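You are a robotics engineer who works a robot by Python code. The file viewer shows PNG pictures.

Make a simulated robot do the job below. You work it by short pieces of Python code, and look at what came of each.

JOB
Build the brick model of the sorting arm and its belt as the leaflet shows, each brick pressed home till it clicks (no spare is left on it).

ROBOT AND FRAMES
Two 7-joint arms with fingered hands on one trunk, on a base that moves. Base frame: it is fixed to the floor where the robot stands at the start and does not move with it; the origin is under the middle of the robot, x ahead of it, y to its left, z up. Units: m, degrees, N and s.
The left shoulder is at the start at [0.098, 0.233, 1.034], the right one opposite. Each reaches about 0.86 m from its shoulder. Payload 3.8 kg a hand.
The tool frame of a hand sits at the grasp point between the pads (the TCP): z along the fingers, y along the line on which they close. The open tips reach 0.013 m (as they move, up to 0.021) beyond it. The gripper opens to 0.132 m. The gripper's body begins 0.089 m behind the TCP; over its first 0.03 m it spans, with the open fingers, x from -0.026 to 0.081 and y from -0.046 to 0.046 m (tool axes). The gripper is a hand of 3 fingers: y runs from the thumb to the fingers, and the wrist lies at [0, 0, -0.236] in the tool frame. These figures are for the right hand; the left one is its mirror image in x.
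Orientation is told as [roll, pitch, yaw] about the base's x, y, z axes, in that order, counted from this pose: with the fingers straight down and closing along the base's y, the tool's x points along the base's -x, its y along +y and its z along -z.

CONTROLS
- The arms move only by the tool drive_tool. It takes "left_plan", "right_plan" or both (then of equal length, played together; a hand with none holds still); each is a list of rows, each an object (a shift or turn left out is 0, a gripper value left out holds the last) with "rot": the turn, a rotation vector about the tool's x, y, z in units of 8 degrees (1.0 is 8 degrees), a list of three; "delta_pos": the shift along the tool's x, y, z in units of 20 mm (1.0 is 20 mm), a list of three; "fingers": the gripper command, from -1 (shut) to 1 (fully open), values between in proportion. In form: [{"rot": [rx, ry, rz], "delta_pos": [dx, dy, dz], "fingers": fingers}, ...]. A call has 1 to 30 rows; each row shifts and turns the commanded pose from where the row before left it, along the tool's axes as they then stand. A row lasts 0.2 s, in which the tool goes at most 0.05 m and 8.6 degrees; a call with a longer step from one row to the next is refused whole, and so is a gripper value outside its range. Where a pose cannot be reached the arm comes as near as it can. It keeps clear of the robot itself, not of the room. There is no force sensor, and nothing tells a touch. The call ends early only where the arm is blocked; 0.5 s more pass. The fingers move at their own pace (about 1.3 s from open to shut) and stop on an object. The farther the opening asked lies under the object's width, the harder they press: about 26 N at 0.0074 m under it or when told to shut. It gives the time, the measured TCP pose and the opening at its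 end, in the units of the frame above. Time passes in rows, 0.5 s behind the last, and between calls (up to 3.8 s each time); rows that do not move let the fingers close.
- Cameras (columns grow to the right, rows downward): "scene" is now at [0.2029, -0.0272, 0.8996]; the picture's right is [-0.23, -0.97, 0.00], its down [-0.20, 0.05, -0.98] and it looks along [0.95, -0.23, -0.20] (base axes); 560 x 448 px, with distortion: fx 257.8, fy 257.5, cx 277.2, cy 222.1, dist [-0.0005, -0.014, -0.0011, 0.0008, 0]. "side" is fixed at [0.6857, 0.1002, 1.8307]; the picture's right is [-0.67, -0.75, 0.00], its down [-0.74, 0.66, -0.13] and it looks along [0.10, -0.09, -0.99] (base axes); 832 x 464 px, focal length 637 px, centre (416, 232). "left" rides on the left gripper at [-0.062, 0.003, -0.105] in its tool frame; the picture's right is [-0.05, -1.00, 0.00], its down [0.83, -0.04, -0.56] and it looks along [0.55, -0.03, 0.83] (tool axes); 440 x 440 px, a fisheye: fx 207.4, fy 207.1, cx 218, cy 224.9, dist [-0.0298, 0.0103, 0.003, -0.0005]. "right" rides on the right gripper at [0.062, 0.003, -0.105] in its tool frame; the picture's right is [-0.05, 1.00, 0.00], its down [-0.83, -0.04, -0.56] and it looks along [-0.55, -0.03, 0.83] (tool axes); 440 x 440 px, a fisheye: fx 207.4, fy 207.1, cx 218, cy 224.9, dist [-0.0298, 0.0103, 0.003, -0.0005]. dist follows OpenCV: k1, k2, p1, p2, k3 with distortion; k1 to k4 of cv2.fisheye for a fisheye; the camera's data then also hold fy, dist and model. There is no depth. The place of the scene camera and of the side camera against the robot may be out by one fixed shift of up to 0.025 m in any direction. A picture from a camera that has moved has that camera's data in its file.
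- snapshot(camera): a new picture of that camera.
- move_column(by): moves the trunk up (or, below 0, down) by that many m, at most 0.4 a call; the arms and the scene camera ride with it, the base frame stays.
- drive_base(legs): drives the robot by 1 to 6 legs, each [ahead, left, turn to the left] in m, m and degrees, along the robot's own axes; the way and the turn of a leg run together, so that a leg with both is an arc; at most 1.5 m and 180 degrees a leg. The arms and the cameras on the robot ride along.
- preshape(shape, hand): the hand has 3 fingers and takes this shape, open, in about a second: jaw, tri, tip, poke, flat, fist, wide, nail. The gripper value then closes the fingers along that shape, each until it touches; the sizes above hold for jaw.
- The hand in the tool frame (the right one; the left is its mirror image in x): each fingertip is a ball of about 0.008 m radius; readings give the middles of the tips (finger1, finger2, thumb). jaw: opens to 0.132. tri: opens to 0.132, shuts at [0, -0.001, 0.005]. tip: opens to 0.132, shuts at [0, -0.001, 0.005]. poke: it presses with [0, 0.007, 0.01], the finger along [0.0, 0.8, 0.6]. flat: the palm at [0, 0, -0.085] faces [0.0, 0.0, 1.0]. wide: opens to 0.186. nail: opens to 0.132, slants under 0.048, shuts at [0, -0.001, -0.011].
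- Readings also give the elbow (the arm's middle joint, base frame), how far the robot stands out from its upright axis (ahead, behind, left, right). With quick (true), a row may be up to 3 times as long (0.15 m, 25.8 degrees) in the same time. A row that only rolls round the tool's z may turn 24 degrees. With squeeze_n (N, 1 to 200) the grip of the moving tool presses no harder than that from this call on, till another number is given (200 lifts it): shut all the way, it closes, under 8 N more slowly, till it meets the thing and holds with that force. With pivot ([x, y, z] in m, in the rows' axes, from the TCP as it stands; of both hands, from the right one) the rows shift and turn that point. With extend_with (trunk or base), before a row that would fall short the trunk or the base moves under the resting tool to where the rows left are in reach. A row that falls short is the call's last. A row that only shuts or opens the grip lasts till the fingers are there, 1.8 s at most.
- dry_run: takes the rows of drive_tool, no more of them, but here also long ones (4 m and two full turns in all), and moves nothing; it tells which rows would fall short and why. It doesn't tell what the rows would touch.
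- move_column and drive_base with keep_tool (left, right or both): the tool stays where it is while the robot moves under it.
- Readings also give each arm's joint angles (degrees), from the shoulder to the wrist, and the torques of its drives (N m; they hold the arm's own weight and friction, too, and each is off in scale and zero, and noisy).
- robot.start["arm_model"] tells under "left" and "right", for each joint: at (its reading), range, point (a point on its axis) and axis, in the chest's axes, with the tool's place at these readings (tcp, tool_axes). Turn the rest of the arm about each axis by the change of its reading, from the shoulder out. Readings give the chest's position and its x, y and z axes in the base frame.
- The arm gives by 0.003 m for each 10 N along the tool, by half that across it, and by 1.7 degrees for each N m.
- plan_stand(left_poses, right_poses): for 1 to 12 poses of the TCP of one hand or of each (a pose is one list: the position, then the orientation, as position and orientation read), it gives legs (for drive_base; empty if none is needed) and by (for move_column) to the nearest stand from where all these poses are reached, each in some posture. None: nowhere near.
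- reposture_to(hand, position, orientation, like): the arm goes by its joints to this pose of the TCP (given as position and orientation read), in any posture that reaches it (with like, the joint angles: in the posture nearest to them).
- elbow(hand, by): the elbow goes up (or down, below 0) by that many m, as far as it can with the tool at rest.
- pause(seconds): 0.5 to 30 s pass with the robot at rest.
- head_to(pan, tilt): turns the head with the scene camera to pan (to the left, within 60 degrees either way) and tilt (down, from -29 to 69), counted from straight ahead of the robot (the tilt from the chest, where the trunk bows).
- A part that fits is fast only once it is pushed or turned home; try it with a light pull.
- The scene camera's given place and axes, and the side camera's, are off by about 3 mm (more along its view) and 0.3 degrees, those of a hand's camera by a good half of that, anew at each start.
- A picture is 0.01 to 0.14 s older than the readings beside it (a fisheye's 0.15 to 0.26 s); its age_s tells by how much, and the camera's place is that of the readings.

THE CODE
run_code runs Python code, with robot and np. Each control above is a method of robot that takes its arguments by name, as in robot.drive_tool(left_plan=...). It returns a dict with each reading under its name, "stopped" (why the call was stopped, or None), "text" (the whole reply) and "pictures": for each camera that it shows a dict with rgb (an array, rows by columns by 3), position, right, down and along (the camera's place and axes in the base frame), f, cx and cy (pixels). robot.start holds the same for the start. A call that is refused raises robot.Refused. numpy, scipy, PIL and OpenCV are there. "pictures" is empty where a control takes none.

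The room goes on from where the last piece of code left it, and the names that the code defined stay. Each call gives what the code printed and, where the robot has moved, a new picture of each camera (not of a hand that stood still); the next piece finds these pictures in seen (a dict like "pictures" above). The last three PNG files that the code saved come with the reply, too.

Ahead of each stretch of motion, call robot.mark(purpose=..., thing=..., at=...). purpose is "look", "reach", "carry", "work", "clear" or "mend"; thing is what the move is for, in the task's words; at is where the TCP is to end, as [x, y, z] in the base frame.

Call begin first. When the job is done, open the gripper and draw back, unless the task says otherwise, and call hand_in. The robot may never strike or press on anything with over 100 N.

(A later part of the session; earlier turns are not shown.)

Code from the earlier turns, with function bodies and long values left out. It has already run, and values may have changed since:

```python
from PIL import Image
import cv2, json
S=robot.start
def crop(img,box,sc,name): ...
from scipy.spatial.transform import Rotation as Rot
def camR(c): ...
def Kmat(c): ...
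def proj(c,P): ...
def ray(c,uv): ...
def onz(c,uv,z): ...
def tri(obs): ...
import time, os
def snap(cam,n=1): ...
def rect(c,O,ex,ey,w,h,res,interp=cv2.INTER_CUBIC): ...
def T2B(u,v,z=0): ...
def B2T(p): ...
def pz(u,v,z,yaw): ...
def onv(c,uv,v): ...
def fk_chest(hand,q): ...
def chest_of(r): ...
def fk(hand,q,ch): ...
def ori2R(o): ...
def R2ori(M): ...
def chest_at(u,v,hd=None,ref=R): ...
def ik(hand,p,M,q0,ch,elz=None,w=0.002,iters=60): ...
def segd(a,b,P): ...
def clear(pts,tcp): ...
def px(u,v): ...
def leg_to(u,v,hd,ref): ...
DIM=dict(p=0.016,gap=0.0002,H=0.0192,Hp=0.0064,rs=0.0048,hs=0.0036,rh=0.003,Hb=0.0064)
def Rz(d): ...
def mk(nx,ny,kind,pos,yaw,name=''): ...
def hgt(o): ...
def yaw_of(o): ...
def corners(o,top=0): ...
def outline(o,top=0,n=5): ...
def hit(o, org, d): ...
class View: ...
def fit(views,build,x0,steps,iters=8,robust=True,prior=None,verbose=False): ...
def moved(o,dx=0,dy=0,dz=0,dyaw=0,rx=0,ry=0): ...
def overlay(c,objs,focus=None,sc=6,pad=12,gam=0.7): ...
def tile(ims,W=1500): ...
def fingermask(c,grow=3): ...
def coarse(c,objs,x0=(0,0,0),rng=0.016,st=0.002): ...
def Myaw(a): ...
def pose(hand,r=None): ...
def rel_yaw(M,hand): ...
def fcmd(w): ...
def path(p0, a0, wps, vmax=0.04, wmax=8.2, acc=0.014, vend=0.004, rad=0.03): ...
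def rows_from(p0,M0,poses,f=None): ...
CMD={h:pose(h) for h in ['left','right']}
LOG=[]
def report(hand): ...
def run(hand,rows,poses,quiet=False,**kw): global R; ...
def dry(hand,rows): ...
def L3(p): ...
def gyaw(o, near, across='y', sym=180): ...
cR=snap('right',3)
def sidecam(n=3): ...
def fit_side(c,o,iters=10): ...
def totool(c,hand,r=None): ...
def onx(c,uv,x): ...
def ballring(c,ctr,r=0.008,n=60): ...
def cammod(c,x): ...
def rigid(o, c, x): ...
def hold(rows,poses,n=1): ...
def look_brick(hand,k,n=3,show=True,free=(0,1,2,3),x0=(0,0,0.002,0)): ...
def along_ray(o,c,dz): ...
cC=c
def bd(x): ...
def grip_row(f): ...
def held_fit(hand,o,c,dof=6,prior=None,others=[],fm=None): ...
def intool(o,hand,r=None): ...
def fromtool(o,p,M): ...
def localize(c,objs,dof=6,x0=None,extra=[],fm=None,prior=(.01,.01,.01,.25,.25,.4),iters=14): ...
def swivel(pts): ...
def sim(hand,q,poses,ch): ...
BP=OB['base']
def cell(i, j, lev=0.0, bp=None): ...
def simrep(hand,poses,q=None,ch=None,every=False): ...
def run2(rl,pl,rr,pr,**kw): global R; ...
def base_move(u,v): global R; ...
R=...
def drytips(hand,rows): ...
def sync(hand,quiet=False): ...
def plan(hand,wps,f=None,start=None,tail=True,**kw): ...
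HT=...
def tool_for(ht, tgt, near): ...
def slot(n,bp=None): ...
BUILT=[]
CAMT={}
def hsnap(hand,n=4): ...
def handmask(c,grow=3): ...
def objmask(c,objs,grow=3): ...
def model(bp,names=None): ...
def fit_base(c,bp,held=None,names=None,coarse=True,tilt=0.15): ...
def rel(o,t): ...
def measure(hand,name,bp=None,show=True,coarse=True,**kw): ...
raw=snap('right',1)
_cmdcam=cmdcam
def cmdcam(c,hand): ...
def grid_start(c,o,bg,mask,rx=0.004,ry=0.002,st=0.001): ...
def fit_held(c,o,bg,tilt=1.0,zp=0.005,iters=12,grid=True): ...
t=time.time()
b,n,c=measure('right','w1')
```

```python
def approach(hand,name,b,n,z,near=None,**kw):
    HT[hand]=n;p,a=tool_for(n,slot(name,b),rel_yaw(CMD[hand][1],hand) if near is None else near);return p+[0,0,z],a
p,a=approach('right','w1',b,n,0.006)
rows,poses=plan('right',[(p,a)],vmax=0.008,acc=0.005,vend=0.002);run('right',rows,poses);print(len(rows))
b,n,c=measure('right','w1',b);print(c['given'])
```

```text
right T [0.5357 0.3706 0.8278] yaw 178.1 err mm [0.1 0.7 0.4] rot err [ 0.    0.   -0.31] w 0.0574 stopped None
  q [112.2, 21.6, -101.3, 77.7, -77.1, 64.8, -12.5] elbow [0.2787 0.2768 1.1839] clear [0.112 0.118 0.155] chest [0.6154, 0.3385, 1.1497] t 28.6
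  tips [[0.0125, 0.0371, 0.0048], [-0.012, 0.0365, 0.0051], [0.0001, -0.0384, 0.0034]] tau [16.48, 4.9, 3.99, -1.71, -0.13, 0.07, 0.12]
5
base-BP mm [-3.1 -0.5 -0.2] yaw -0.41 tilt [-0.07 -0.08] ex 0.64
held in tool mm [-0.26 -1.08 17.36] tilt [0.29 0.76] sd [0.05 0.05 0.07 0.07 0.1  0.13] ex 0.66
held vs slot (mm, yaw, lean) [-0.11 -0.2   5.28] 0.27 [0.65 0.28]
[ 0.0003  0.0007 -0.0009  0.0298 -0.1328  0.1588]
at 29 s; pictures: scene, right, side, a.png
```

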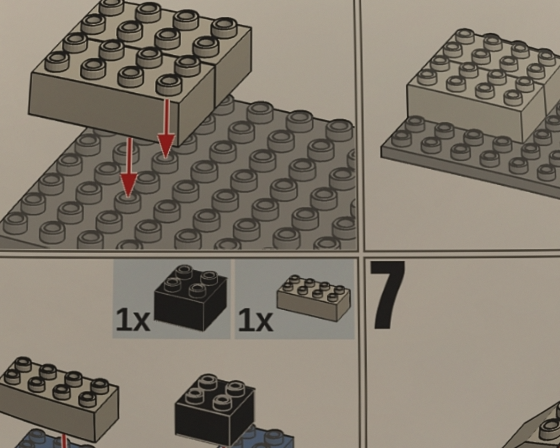

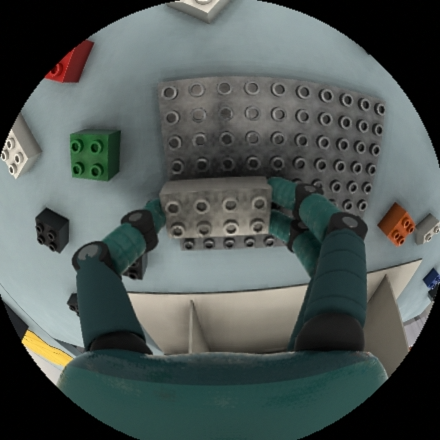

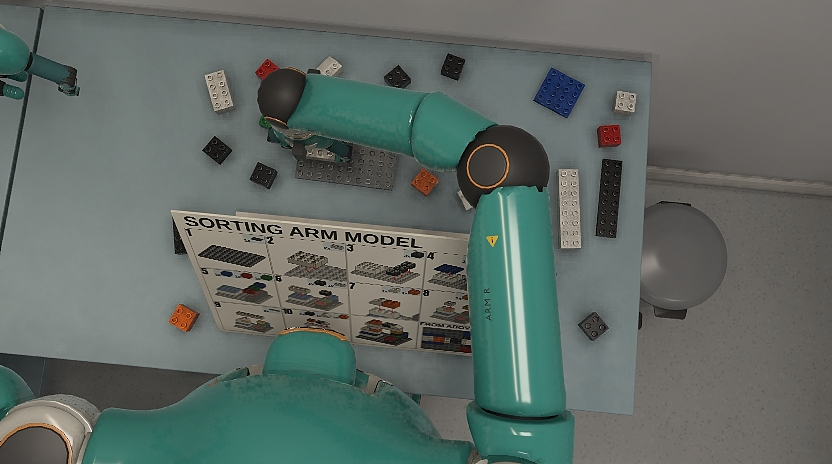

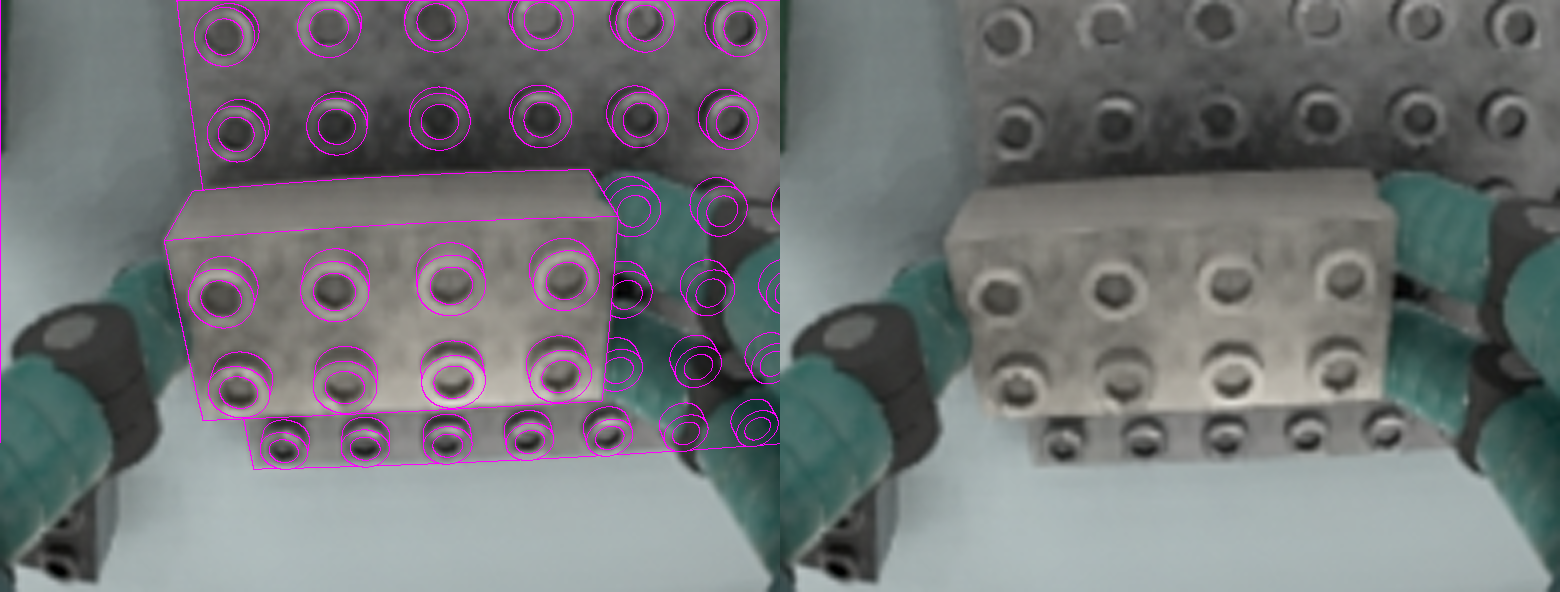

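```python
def force(hand,tau0):
    p,M,pts,axs=fk(hand,R[hand+'_joint angles'],chest_of(R));J=np.cross(axs,p-pts);dt=np.array(R[hand+'_joint torques'])-tau0
    return np.round(-np.linalg.lstsq(J[:4],dt[:4],rcond=None)[0],1)
tau0=np.array(R['right_joint torques']);b0=b
pS,aS=approach('right','w1',b,n,0.0)
robot.mark(purpose="work",thing="press the white 2x4 brick home (step 2)",at=L3(pS))
rows,poses=plan('right',[(pS+[0,0,-0.004],aS)],vmax=0.003,acc=0.005,vend=0.002);run('right',rows,poses);print(len(rows),force('right',tau0))
b,n,c=measure('right','w1',moved(b0,0,0,0.003));print('arm gave mm',np.round((b['p']-b0['p'])*1000,1))
```

```text
right T [0.5354 0.372  0.8258] yaw 177.7 err mm [ 0.7 -0.4  7.7] rot err [ 0.    0.1  -0.18] w 0.0572 stopped None
  q [111.9, 21.1, -101.4, 77.1, -77.3, 64.7, -12.1] elbow [0.278  0.2745 1.1813] clear [0.109 0.116 0.155] chest [0.6155, 0.3397, 1.149] t 29.9
  tips [[0.0125, 0.0371, 0.0048], [-0.012, 0.0365, 0.0051], [-0.0003, -0.0367, 0.0041]] tau [11.8, 2.74, 1.71, -0.45, -0.26, -0.55, 0.16]
6 [ 0.3 -1.5 10. ]
base-BP mm [-3.2 -0.8 -6.5] yaw -0.24 tilt [-0.06 -0.26] ex 0.66
held in tool mm [-0.42 -0.88 16.5 ] tilt [0.96 0.65] sd [0.05 0.06 0.06 0.07 0.1  0.12] ex 0.65
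held vs slot (mm, yaw, lean) [-0.13 -0.18  2.96] -0.13 [0.44 0.79]
arm gave mm [-0.1 -0.3 -6.2]
at 30 s; pictures: scene, right, side, a.png
```

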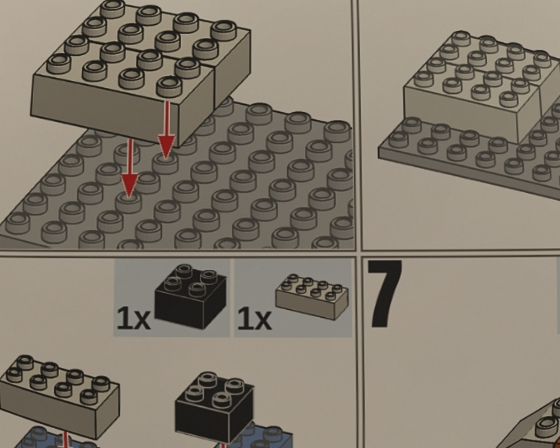

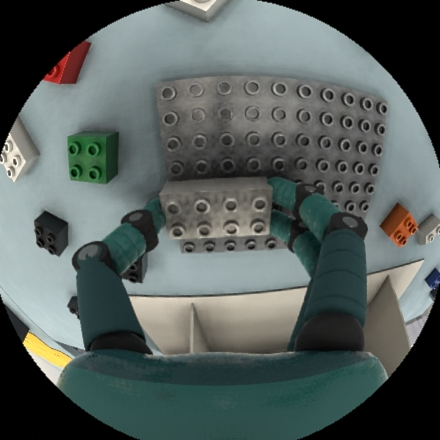

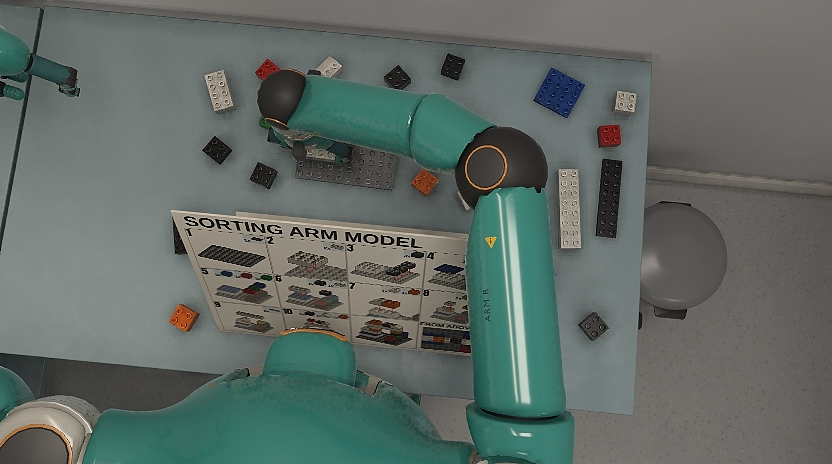

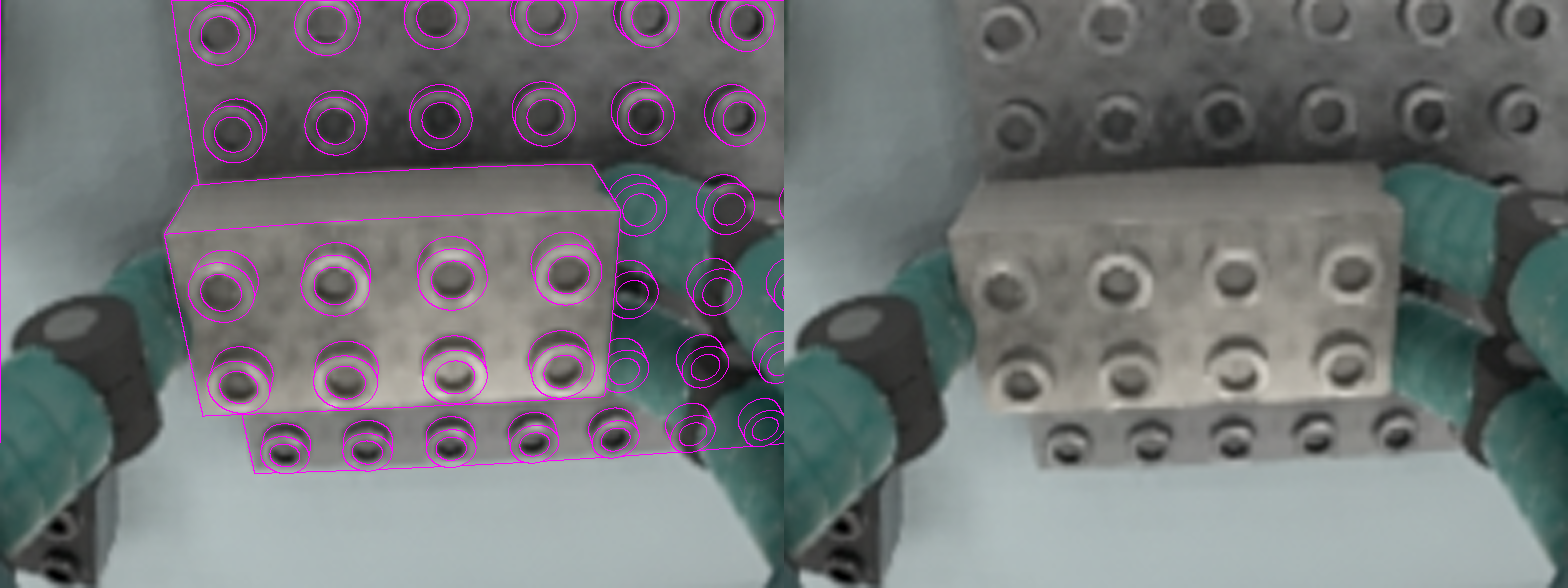

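```python
rows,poses=plan('right',[(pS+[0,0,-0.010],aS)],vmax=0.002,acc=0.005,vend=0.002);run('right',rows,poses);print(len(rows),force('right',tau0))
b,n,c=measure('right','w1',moved(b0,0,0,-0.009));print('arm gave mm',np.round((b['p']-b0['p'])*1000,1))
```

```text
right T [0.5365 0.3708 0.8247] yaw 177.7 err mm [ 0.7  1.2 12.6] rot err [-0.2   0.2  -0.18] w 0.0572 stopped None
  q [111.8, 20.9, -101.5, 76.8, -77.5, 64.8, -12.1] elbow [0.281  0.2753 1.1807] clear [0.109 0.115 0.155] chest [0.6139, 0.3384, 1.1487] t 31.2
  tips [[0.0125, 0.0371, 0.0048], [-0.012, 0.0365, 0.0051], [-0.0003, -0.0367, 0.0041]] tau [6.67, 0.76, -1.29, -0.36, -0.44, -0.79, 0.14]
6 [-3.4 -1.2 23.9]
base-BP mm [ -3.2  -0.7 -12.1] yaw -0.23 tilt [-0.17 -0.41] ex 0.66
held in tool mm [-0.55 -1.01 16.16] tilt [1.24 0.88] sd [0.05 0.05 0.06 0.07 0.1  0.12] ex 0.64
held vs slot (mm, yaw, lean) [-0.23 -0.21  2.83] -0.22 [0.49 1.04]
arm gave mm [ -0.1  -0.2 -11.9]
at 31 s; pictures: scene, side, a.png
```

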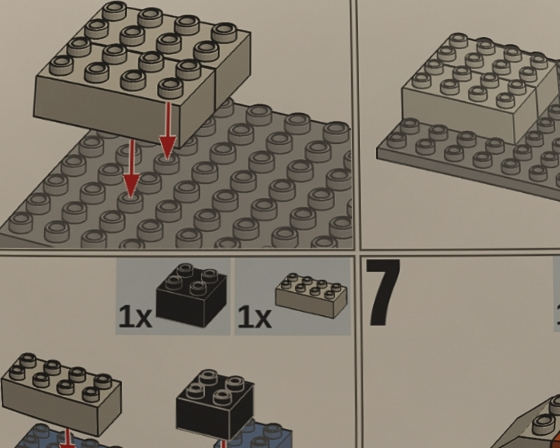

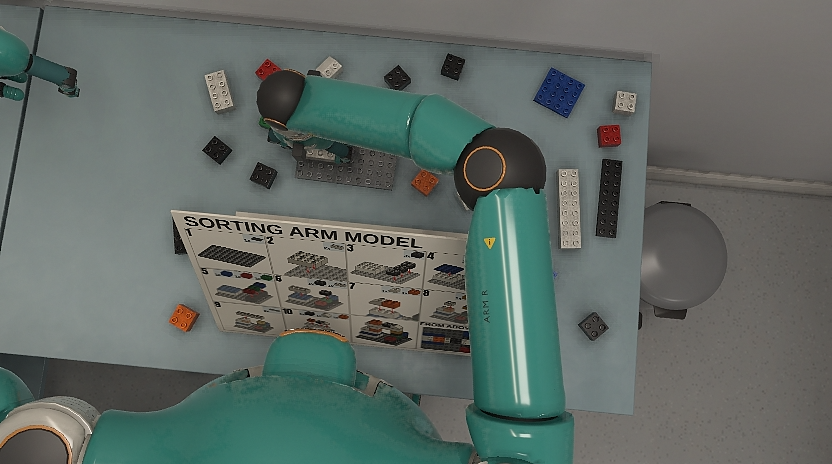

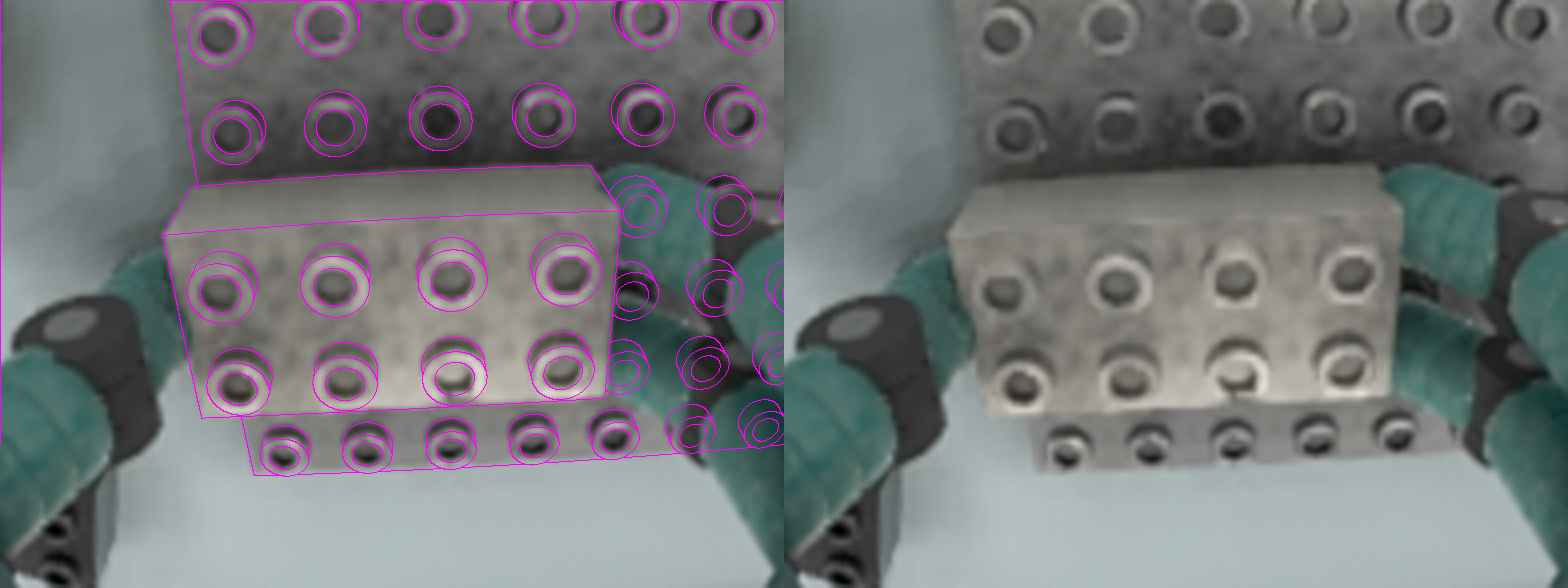

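```python
c8=hsnap('right',8);p,M=CMD['right']
im=cv2.resize(np.clip(255*(c8['img']/200)**0.6,0,255).astype(np.uint8),None,fx=9,fy=9,interpolation=cv2.INTER_CUBIC)
for tp in R['right_fingertips']:
    for u_ in ballring(c8,M@tp+p): cv2.circle(im,tuple(((u_+.5)*9).astype(int)),1,(255,0,255),-1)
Image.fromarray(im[150*9:260*9,135*9:315*9]).save('a.png')
pp,MM,pts,axs=fk('right',R['right_joint angles'],chest_of(R));J=np.c_[np.cross(axs,pp-pts),axs];dt=np.array(R['right_joint torques'])-tau0
sg=np.array([.4,.4,.4,.3,.05,.05,.03]);w=-np.linalg.lstsq(J/sg[:,None],dt/sg,rcond=None)[0];C=np.linalg.inv((J/sg[:,None]).T@(J/sg[:,None]))
print('F tool',MM.T@w[:3],'M tool',MM.T@w[3:],'sd',np.sqrt(np.diag(C)))
for tp in R['right_fingertips']: print('tip centre over plate, stud coords',b['M'].T@(M@tp+p-cell(0,0,0,b))/[.016,.016,.001])
```

```text
F tool [ -0.7028   3.2061 -24.0674] M tool [-0.0114 -0.3533 -0.0197] sd [2.0675 0.658  0.9012 0.1686 0.4937 0.03  ]
tip centre over plate, stud coords [ 4.3656  3.7912 14.4944]
tip centre over plate, stud coords [ 4.3227  2.2602 14.104 ]
tip centre over plate, stud coords [-0.2499  3.0079 14.6392]
at 31 s; pictures: a.png
```

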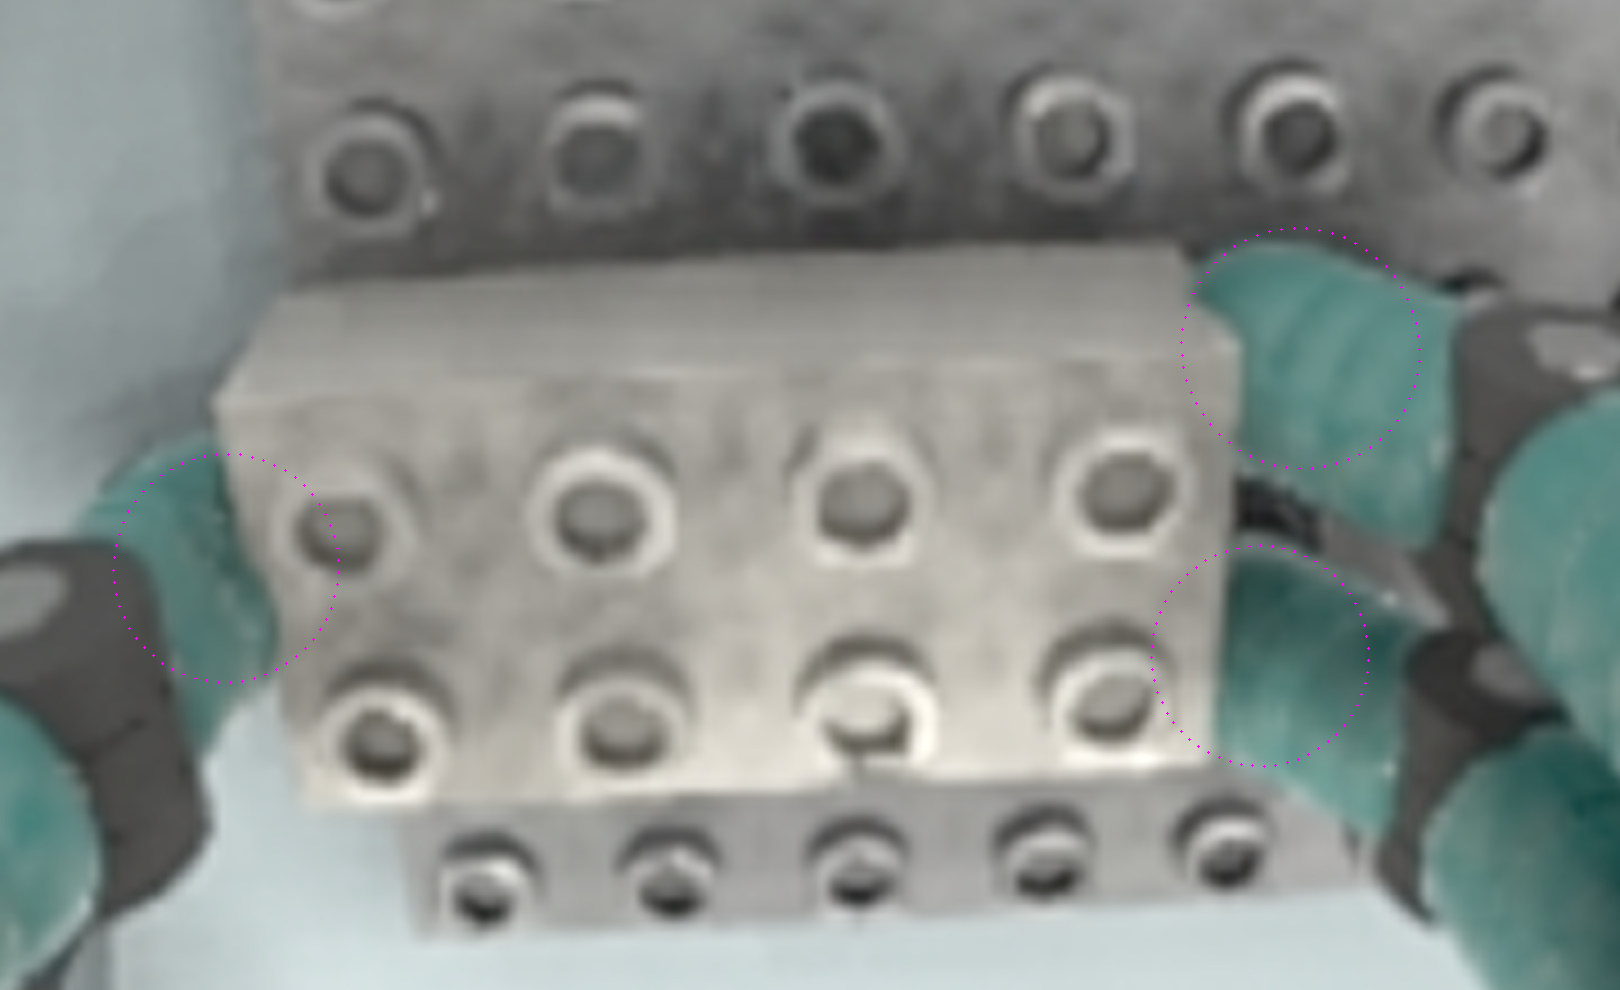

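```python
def wrench(hand,tau0):
    pp,MM,pts,axs=fk(hand,R[hand+'_joint angles'],chest_of(R));J=np.c_[np.cross(axs,pp-pts),axs];dt=np.array(R[hand+'_joint torques'])-tau0
    sg=np.array([.4,.4,.4,.3,.05,.05,.03]);A=np.r_[J/sg[:,None],np.c_[np.zeros((3,3)),np.eye(3)/0.4]];w=-np.linalg.lstsq(A,np.r_[dt/sg,0,0,0],rcond=None)[0]
    return 'F(tool) %s M %s'%(np.round(MM.T@w[:3],1),np.round(MM.T@w[3:],2))
rows,poses=plan('right',[(pS+[0,0,-0.016],aS)],vmax=0.002,acc=0.005,vend=0.002);run('right',rows,poses);print(len(rows),wrench('right',tau0))
b,n,c=measure('right','w1',moved(b0,0,0,-0.016));print('arm gave mm',np.round((b['p']-b0['p'])*1000,1))
```

```text
right T [0.5365 0.3719 0.8233] yaw 177.5 err mm [ 1.5  0.4 17.2] rot err [-0.6   0.3   0.03] w 0.0573 stopped None
  q [111.8, 20.4, -101.6, 76.2, -77.5, 65.2, -12.1] elbow [0.2838 0.2725 1.1826] clear [0.108 0.114 0.155] chest [0.6134, 0.3388, 1.1486] t 32.6
  tips [[0.0125, 0.0371, 0.0048], [-0.0119, 0.0371, 0.0041], [0.0002, -0.0368, 0.0025]] tau [2.65, -1.07, -3.95, 0.33, -0.62, -1.41, 0.13]
6 F(tool) [ -1.8   5.5 -35.2] M [-0.02 -0.41 -0.01]
base-BP mm [ -3.4  -0.8 -17.9] yaw -0.18 tilt [-0.39 -0.73] ex 0.66
held in tool mm [-0.74 -0.54 15.82] tilt [1.43 0.46] sd [0.05 0.05 0.06 0.07 0.09 0.11] ex 0.7
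held vs slot (mm, yaw, lean) [-0.07 -0.34  2.56] -0.03 [-0.3   1.13]
arm gave mm [ -0.3  -0.3 -17.6]
at 33 s; pictures: scene, side, a.png
```

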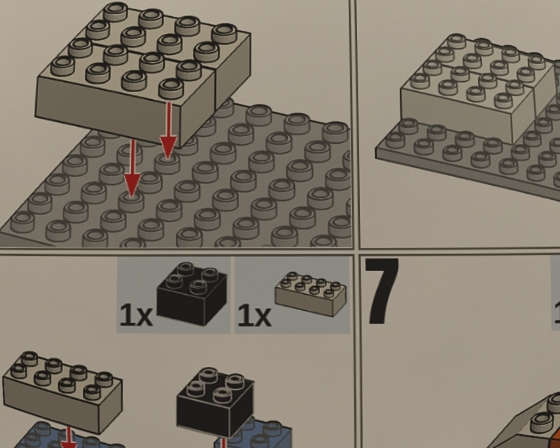

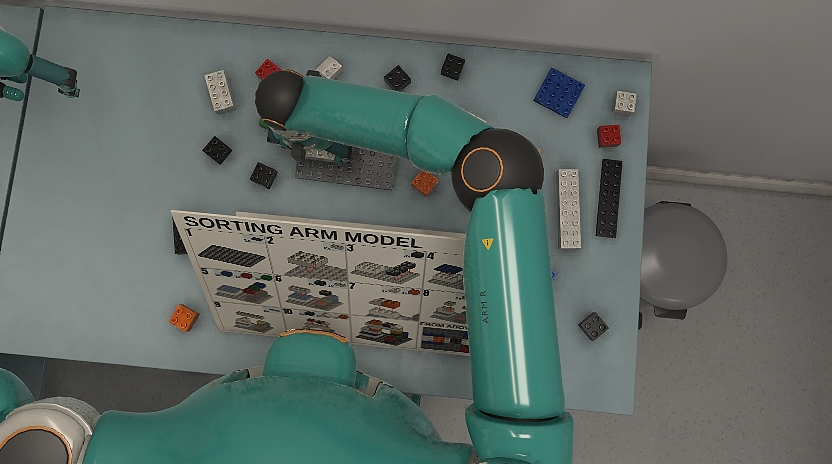

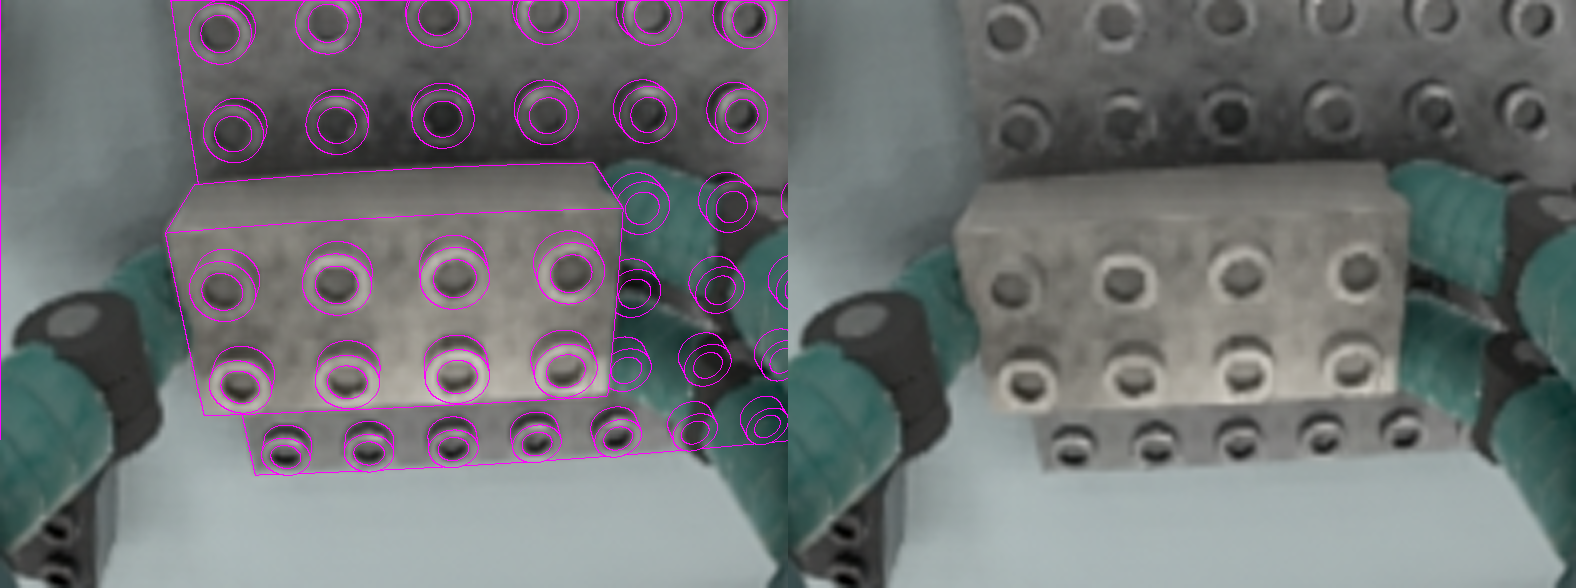

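```python
rows,poses=plan('right',[(pS+[0,0,-0.021],aS)],vmax=0.002,acc=0.005,vend=0.002);run('right',rows,poses);print(len(rows),wrench('right',tau0))
HT['right']=n
b,n,c=measure('right','w1',moved(b,0,0,-0.003));print('arm gave mm',np.round((b['p']-b0['p'])*1000,1))
```

```text
right T [0.5374 0.3723 0.8233] yaw 177.5 err mm [ 2.4  0.7 22.2] rot err [-1.1   0.5   0.03] w 0.0581 stopped None
  q [111.8, 19.9, -101.7, 75.5, -77.5, 65.6, -12.1] elbow [0.2877 0.2771 1.1819] clear [0.108 0.112 0.153] chest [0.6129, 0.3415, 1.1492] t 33.7
  tips [[0.0121, 0.0364, 0.0044], [-0.0128, 0.0376, 0.0037], [0.0002, -0.0368, 0.0025]] tau [-0.31, -1.88, -5.05, -0.29, -0.74, -1.88, 0.04]
5 F(tool) [ -4.8   7.8 -42.4] M [0.06 0.1  0.08]
base-BP mm [ -3.6  -1.  -22.5] yaw -0.10 tilt [-0.57 -1.15] ex 0.66
held in tool mm [-0.62 -0.21 15.34] tilt [1.61 0.26] sd [0.04 0.05 0.05 0.06 0.09 0.11] ex 0.7
held vs slot (mm, yaw, lean) [-0.05 -0.16  2.28] -0.05 [-0.91  1.12]
arm gave mm [ -0.5  -0.4 -22.3]
at 34 s; pictures: scene, side, a.png
```

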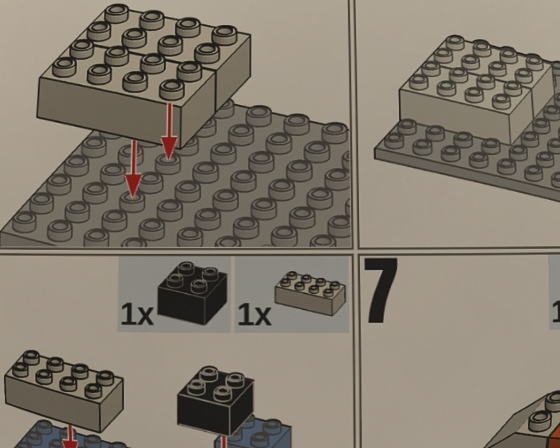

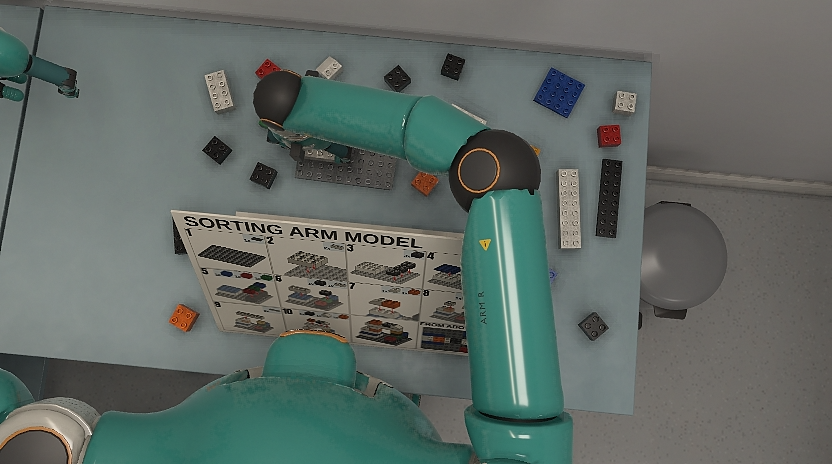

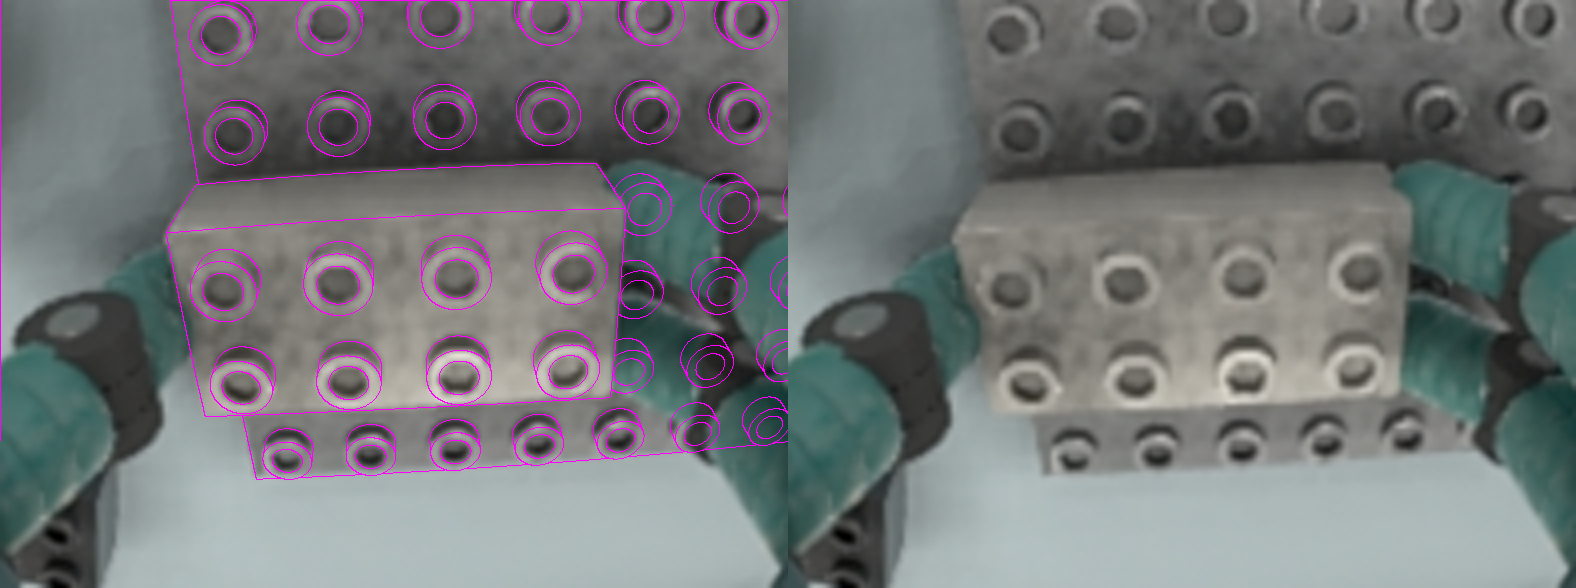

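```python
def seq(hand,parts):
    # parts: ('m',wps,kw) moves or ('g',f) grip rows, chained from the commanded pose
    st=CMD[hand];rows=[];poses=[]
    for pt in parts:
        if pt[0]=='g': rows.append(grip_row(pt[1]));poses.append(st)
        else:
            r_,p_=plan(hand,pt[1],start=st,**pt[2]);rows+=r_;poses+=p_;st=p_[-1]
    return rows,poses
robot.mark(purpose="mend",thing="white 2x4 brick (step 2): grip it higher",at=L3(pS+[0,0,0.0075]))
rows,poses=seq('right',[('m',[(pS+[0,0,0.0025],aS)],dict(vmax=0.01,acc=0.008,tail=False)),('g',fcmd(0.072)),('m',[(pS+[0,0,0.0075],aS)],dict(vmax=0.005,tail=False)),('g',-1)])
run('right',rows,poses);print(len(rows),wrench('right',tau0))
n=dict(n);n['p']=np.array([-0.0003,-0.001,0.0222]);HT['right']=n
b,n,c=measure('right','w1',b0);print('arm gave mm',np.round((b['p']-b0['p'])*1000,1))
```

```text
right T [0.535  0.3718 0.83  ] yaw 177.6 err mm [ 0.3 -0.5  0.4] rot err [ 0.1   0.1  -0.08] w 0.0572 stopped None
  q [112.2, 21.7, -100.9, 77.6, -77.2, 65.2, -12.1] elbow [0.2763 0.2783 1.184 ] clear [0.112 0.119 0.155] chest [0.616, 0.3393, 1.15] t 37.2
  tips [[0.0123, 0.0372, 0.0054], [-0.0124, 0.0367, 0.0058], [0.0003, -0.0376, 0.0031]] tau [16.32, 4.61, 3.89, -1.18, -0.09, 0.09, 0.1]
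7 F(tool) [ 1.2 -0.2 -0.3] M [-0.05 -0.21  0.02]
base-BP mm [-3.1 -1.3 -0.1] yaw -0.45 tilt [-0.09 -0.16] ex 0.65
held in tool mm [ 0.33 -0.65 22.6 ] tilt [ 0.83 -0.93] sd [0.05 0.05 0.06 0.07 0.1  0.12] ex 0.68
held vs slot (mm, yaw, lean) [-0.03 -0.05  2.09] -0.15 [-1.1   0.76]
arm gave mm [ 0.  -0.7  0.1]
at 37 s; pictures: scene, right, side, a.png
```

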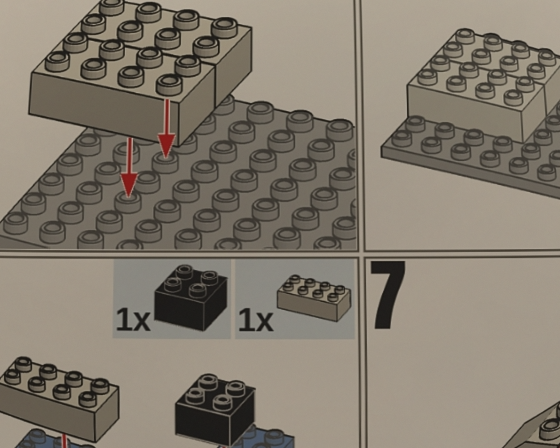

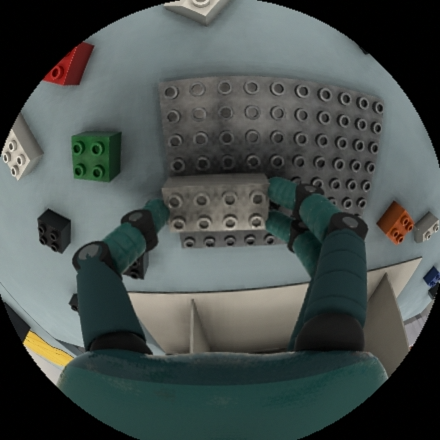

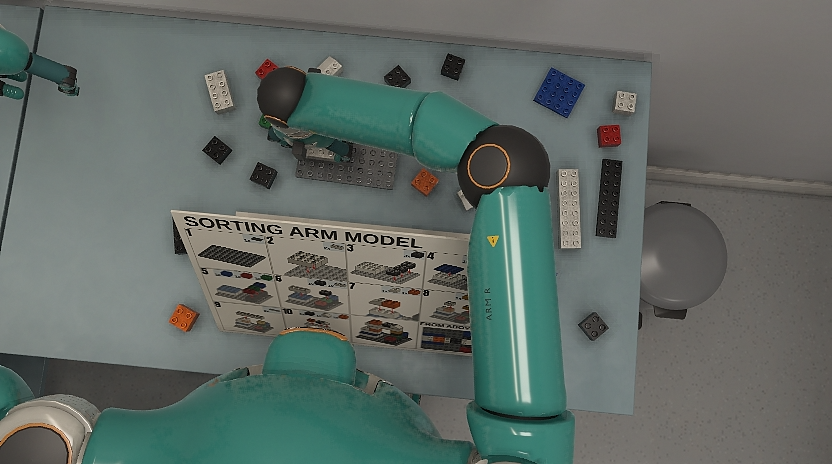

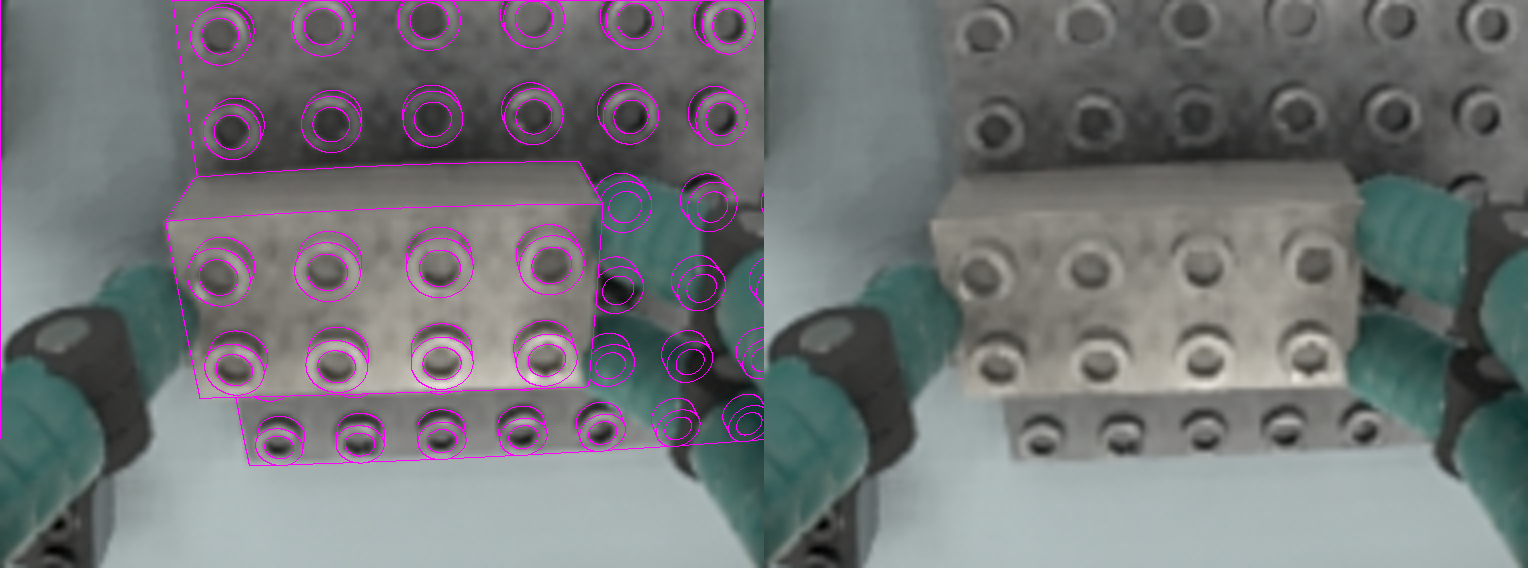

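```python
tau0=np.array(R['right_joint torques']);b0=b
pS,aS=approach('right','w1',b,n,0.0);aS=rel_yaw(CMD['right'][1],'right');pS[:2]=CMD['right'][0][:2]
robot.mark(purpose="work",thing="press the white 2x4 brick home (step 2)",at=L3(pS))
rows,poses=plan('right',[(pS+[0,0,-0.006],aS)],vmax=0.003,acc=0.005,vend=0.002);run('right',rows,poses);print(len(rows),wrench('right',tau0))
b,n,c=measure('right','w1',moved(b0,0,0,-0.006));print('arm gave mm',np.round((b['p']-b0['p'])*1000,1))
```

```text
right T [0.5347 0.3724 0.829 ] yaw 177.6 err mm [ 0.5 -1.2  7.5] rot err [-0.2   0.2  -0.08] w 0.0573 stopped None
  q [112.1, 21.4, -101.0, 77.4, -77.4, 65.2, -12.0] elbow [0.2795 0.277  1.1831] clear [0.112 0.118 0.154] chest [0.6151, 0.3392, 1.1497] t 38.3
  tips [[0.0123, 0.0372, 0.0054], [-0.0124, 0.0367, 0.0058], [-0.0006, -0.0375, 0.0047]] tau [11.28, 1.77, 1.24, 0.01, 0.08, -0.46, 0.06]
5 F(tool) [  0.5   2.4 -12.3] M [-0.02 -0.03  0.04]
base-BP mm [-3.4 -1.5 -7.4] yaw -0.41 tilt [-0.04 -0.29] ex 0.66
held in tool mm [ 0.06 -0.21 21.56] tilt [ 1.44 -0.8 ] sd [0.05 0.05 0.06 0.07 0.1  0.13] ex 0.68
held vs slot (mm, yaw, lean) [-0.03 -0.24  2.21] -0.03 [-1.02  1.25]
arm gave mm [-0.3 -0.2 -7.3]
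at 38 s; pictures: scene, side, a.png
```

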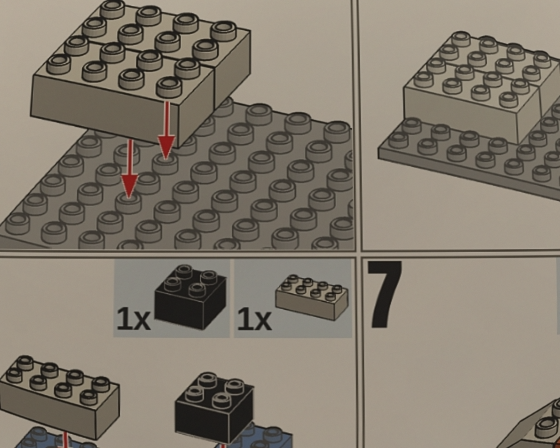

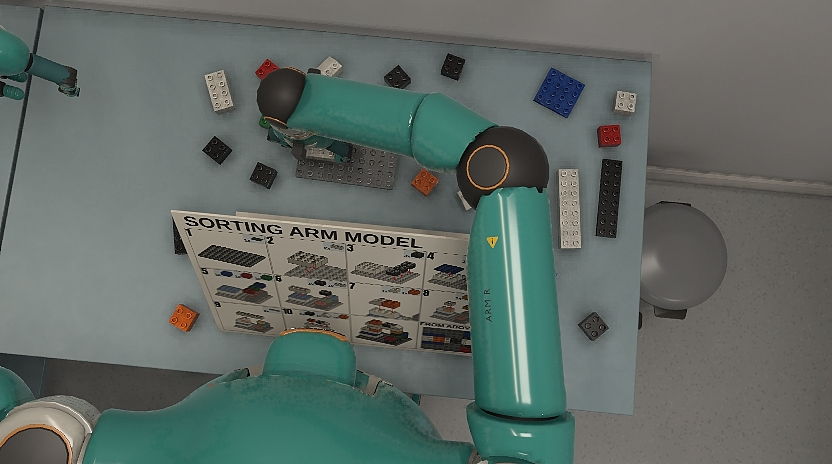

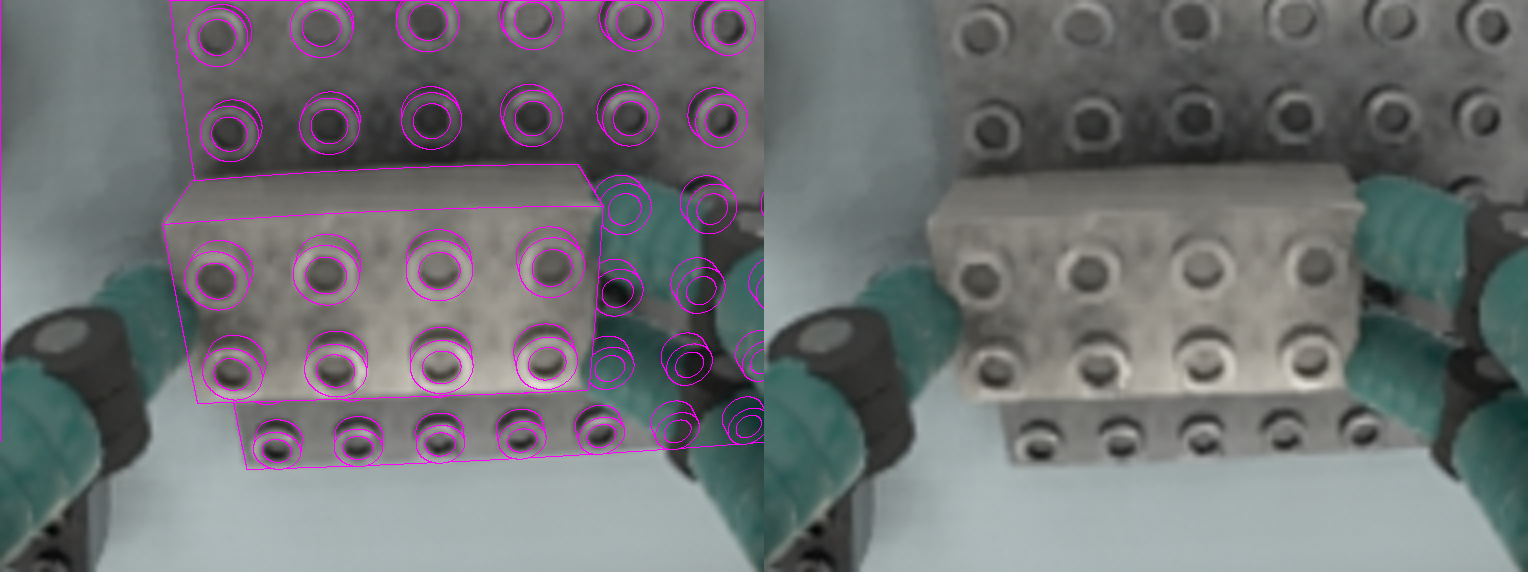

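```python
rows,poses=plan('right',[(pS+[0,0,-0.020],aS)],vmax=0.004,acc=0.005,vend=0.002);run('right',rows,poses);print(len(rows),wrench('right',tau0))
HT['right']=n
b,n,c=measure('right','w1',moved(b0,0,0,-0.019));print('arm gave mm',np.round((b['p']-b0['p'])*1000,1))
```

```text
right T [0.5363 0.3724 0.8246] yaw 177.6 err mm [ 1.7 -0.1 17.1] rot err [ 0.    0.5  -0.08] w 0.058 stopped None
  q [111.5, 21.0, -101.1, 76.8, -77.9, 64.8, -12.0] elbow [0.2835 0.2783 1.1797] clear [0.11  0.115 0.154] chest [0.614, 0.3401, 1.1505] t 39.6
  tips [[0.0123, 0.0385, 0.0053], [-0.012, 0.0376, 0.0051], [0.0005, -0.0363, 0.0031]] tau [3.16, -1.98, -3.66, 1.15, -0.07, -0.9, 0.08]
6 F(tool) [ -0.1   5.1 -32.4] M [ 0.24 -0.16  0.02]
base-BP mm [ -4.3  -2.3 -17.2] yaw -0.40 tilt [ 0.24 -0.23] ex 0.67
held in tool mm [ 0.3   0.81 19.72] tilt [ 0.88 -0.01] sd [0.05 0.05 0.06 0.07 0.1  0.12] ex 0.66
held vs slot (mm, yaw, lean) [-0.13 -0.03  0.06] -0.14 [0.02 0.55]
arm gave mm [ -1.2  -1.  -17.1]
at 40 s; pictures: scene, right, side, a.png
```

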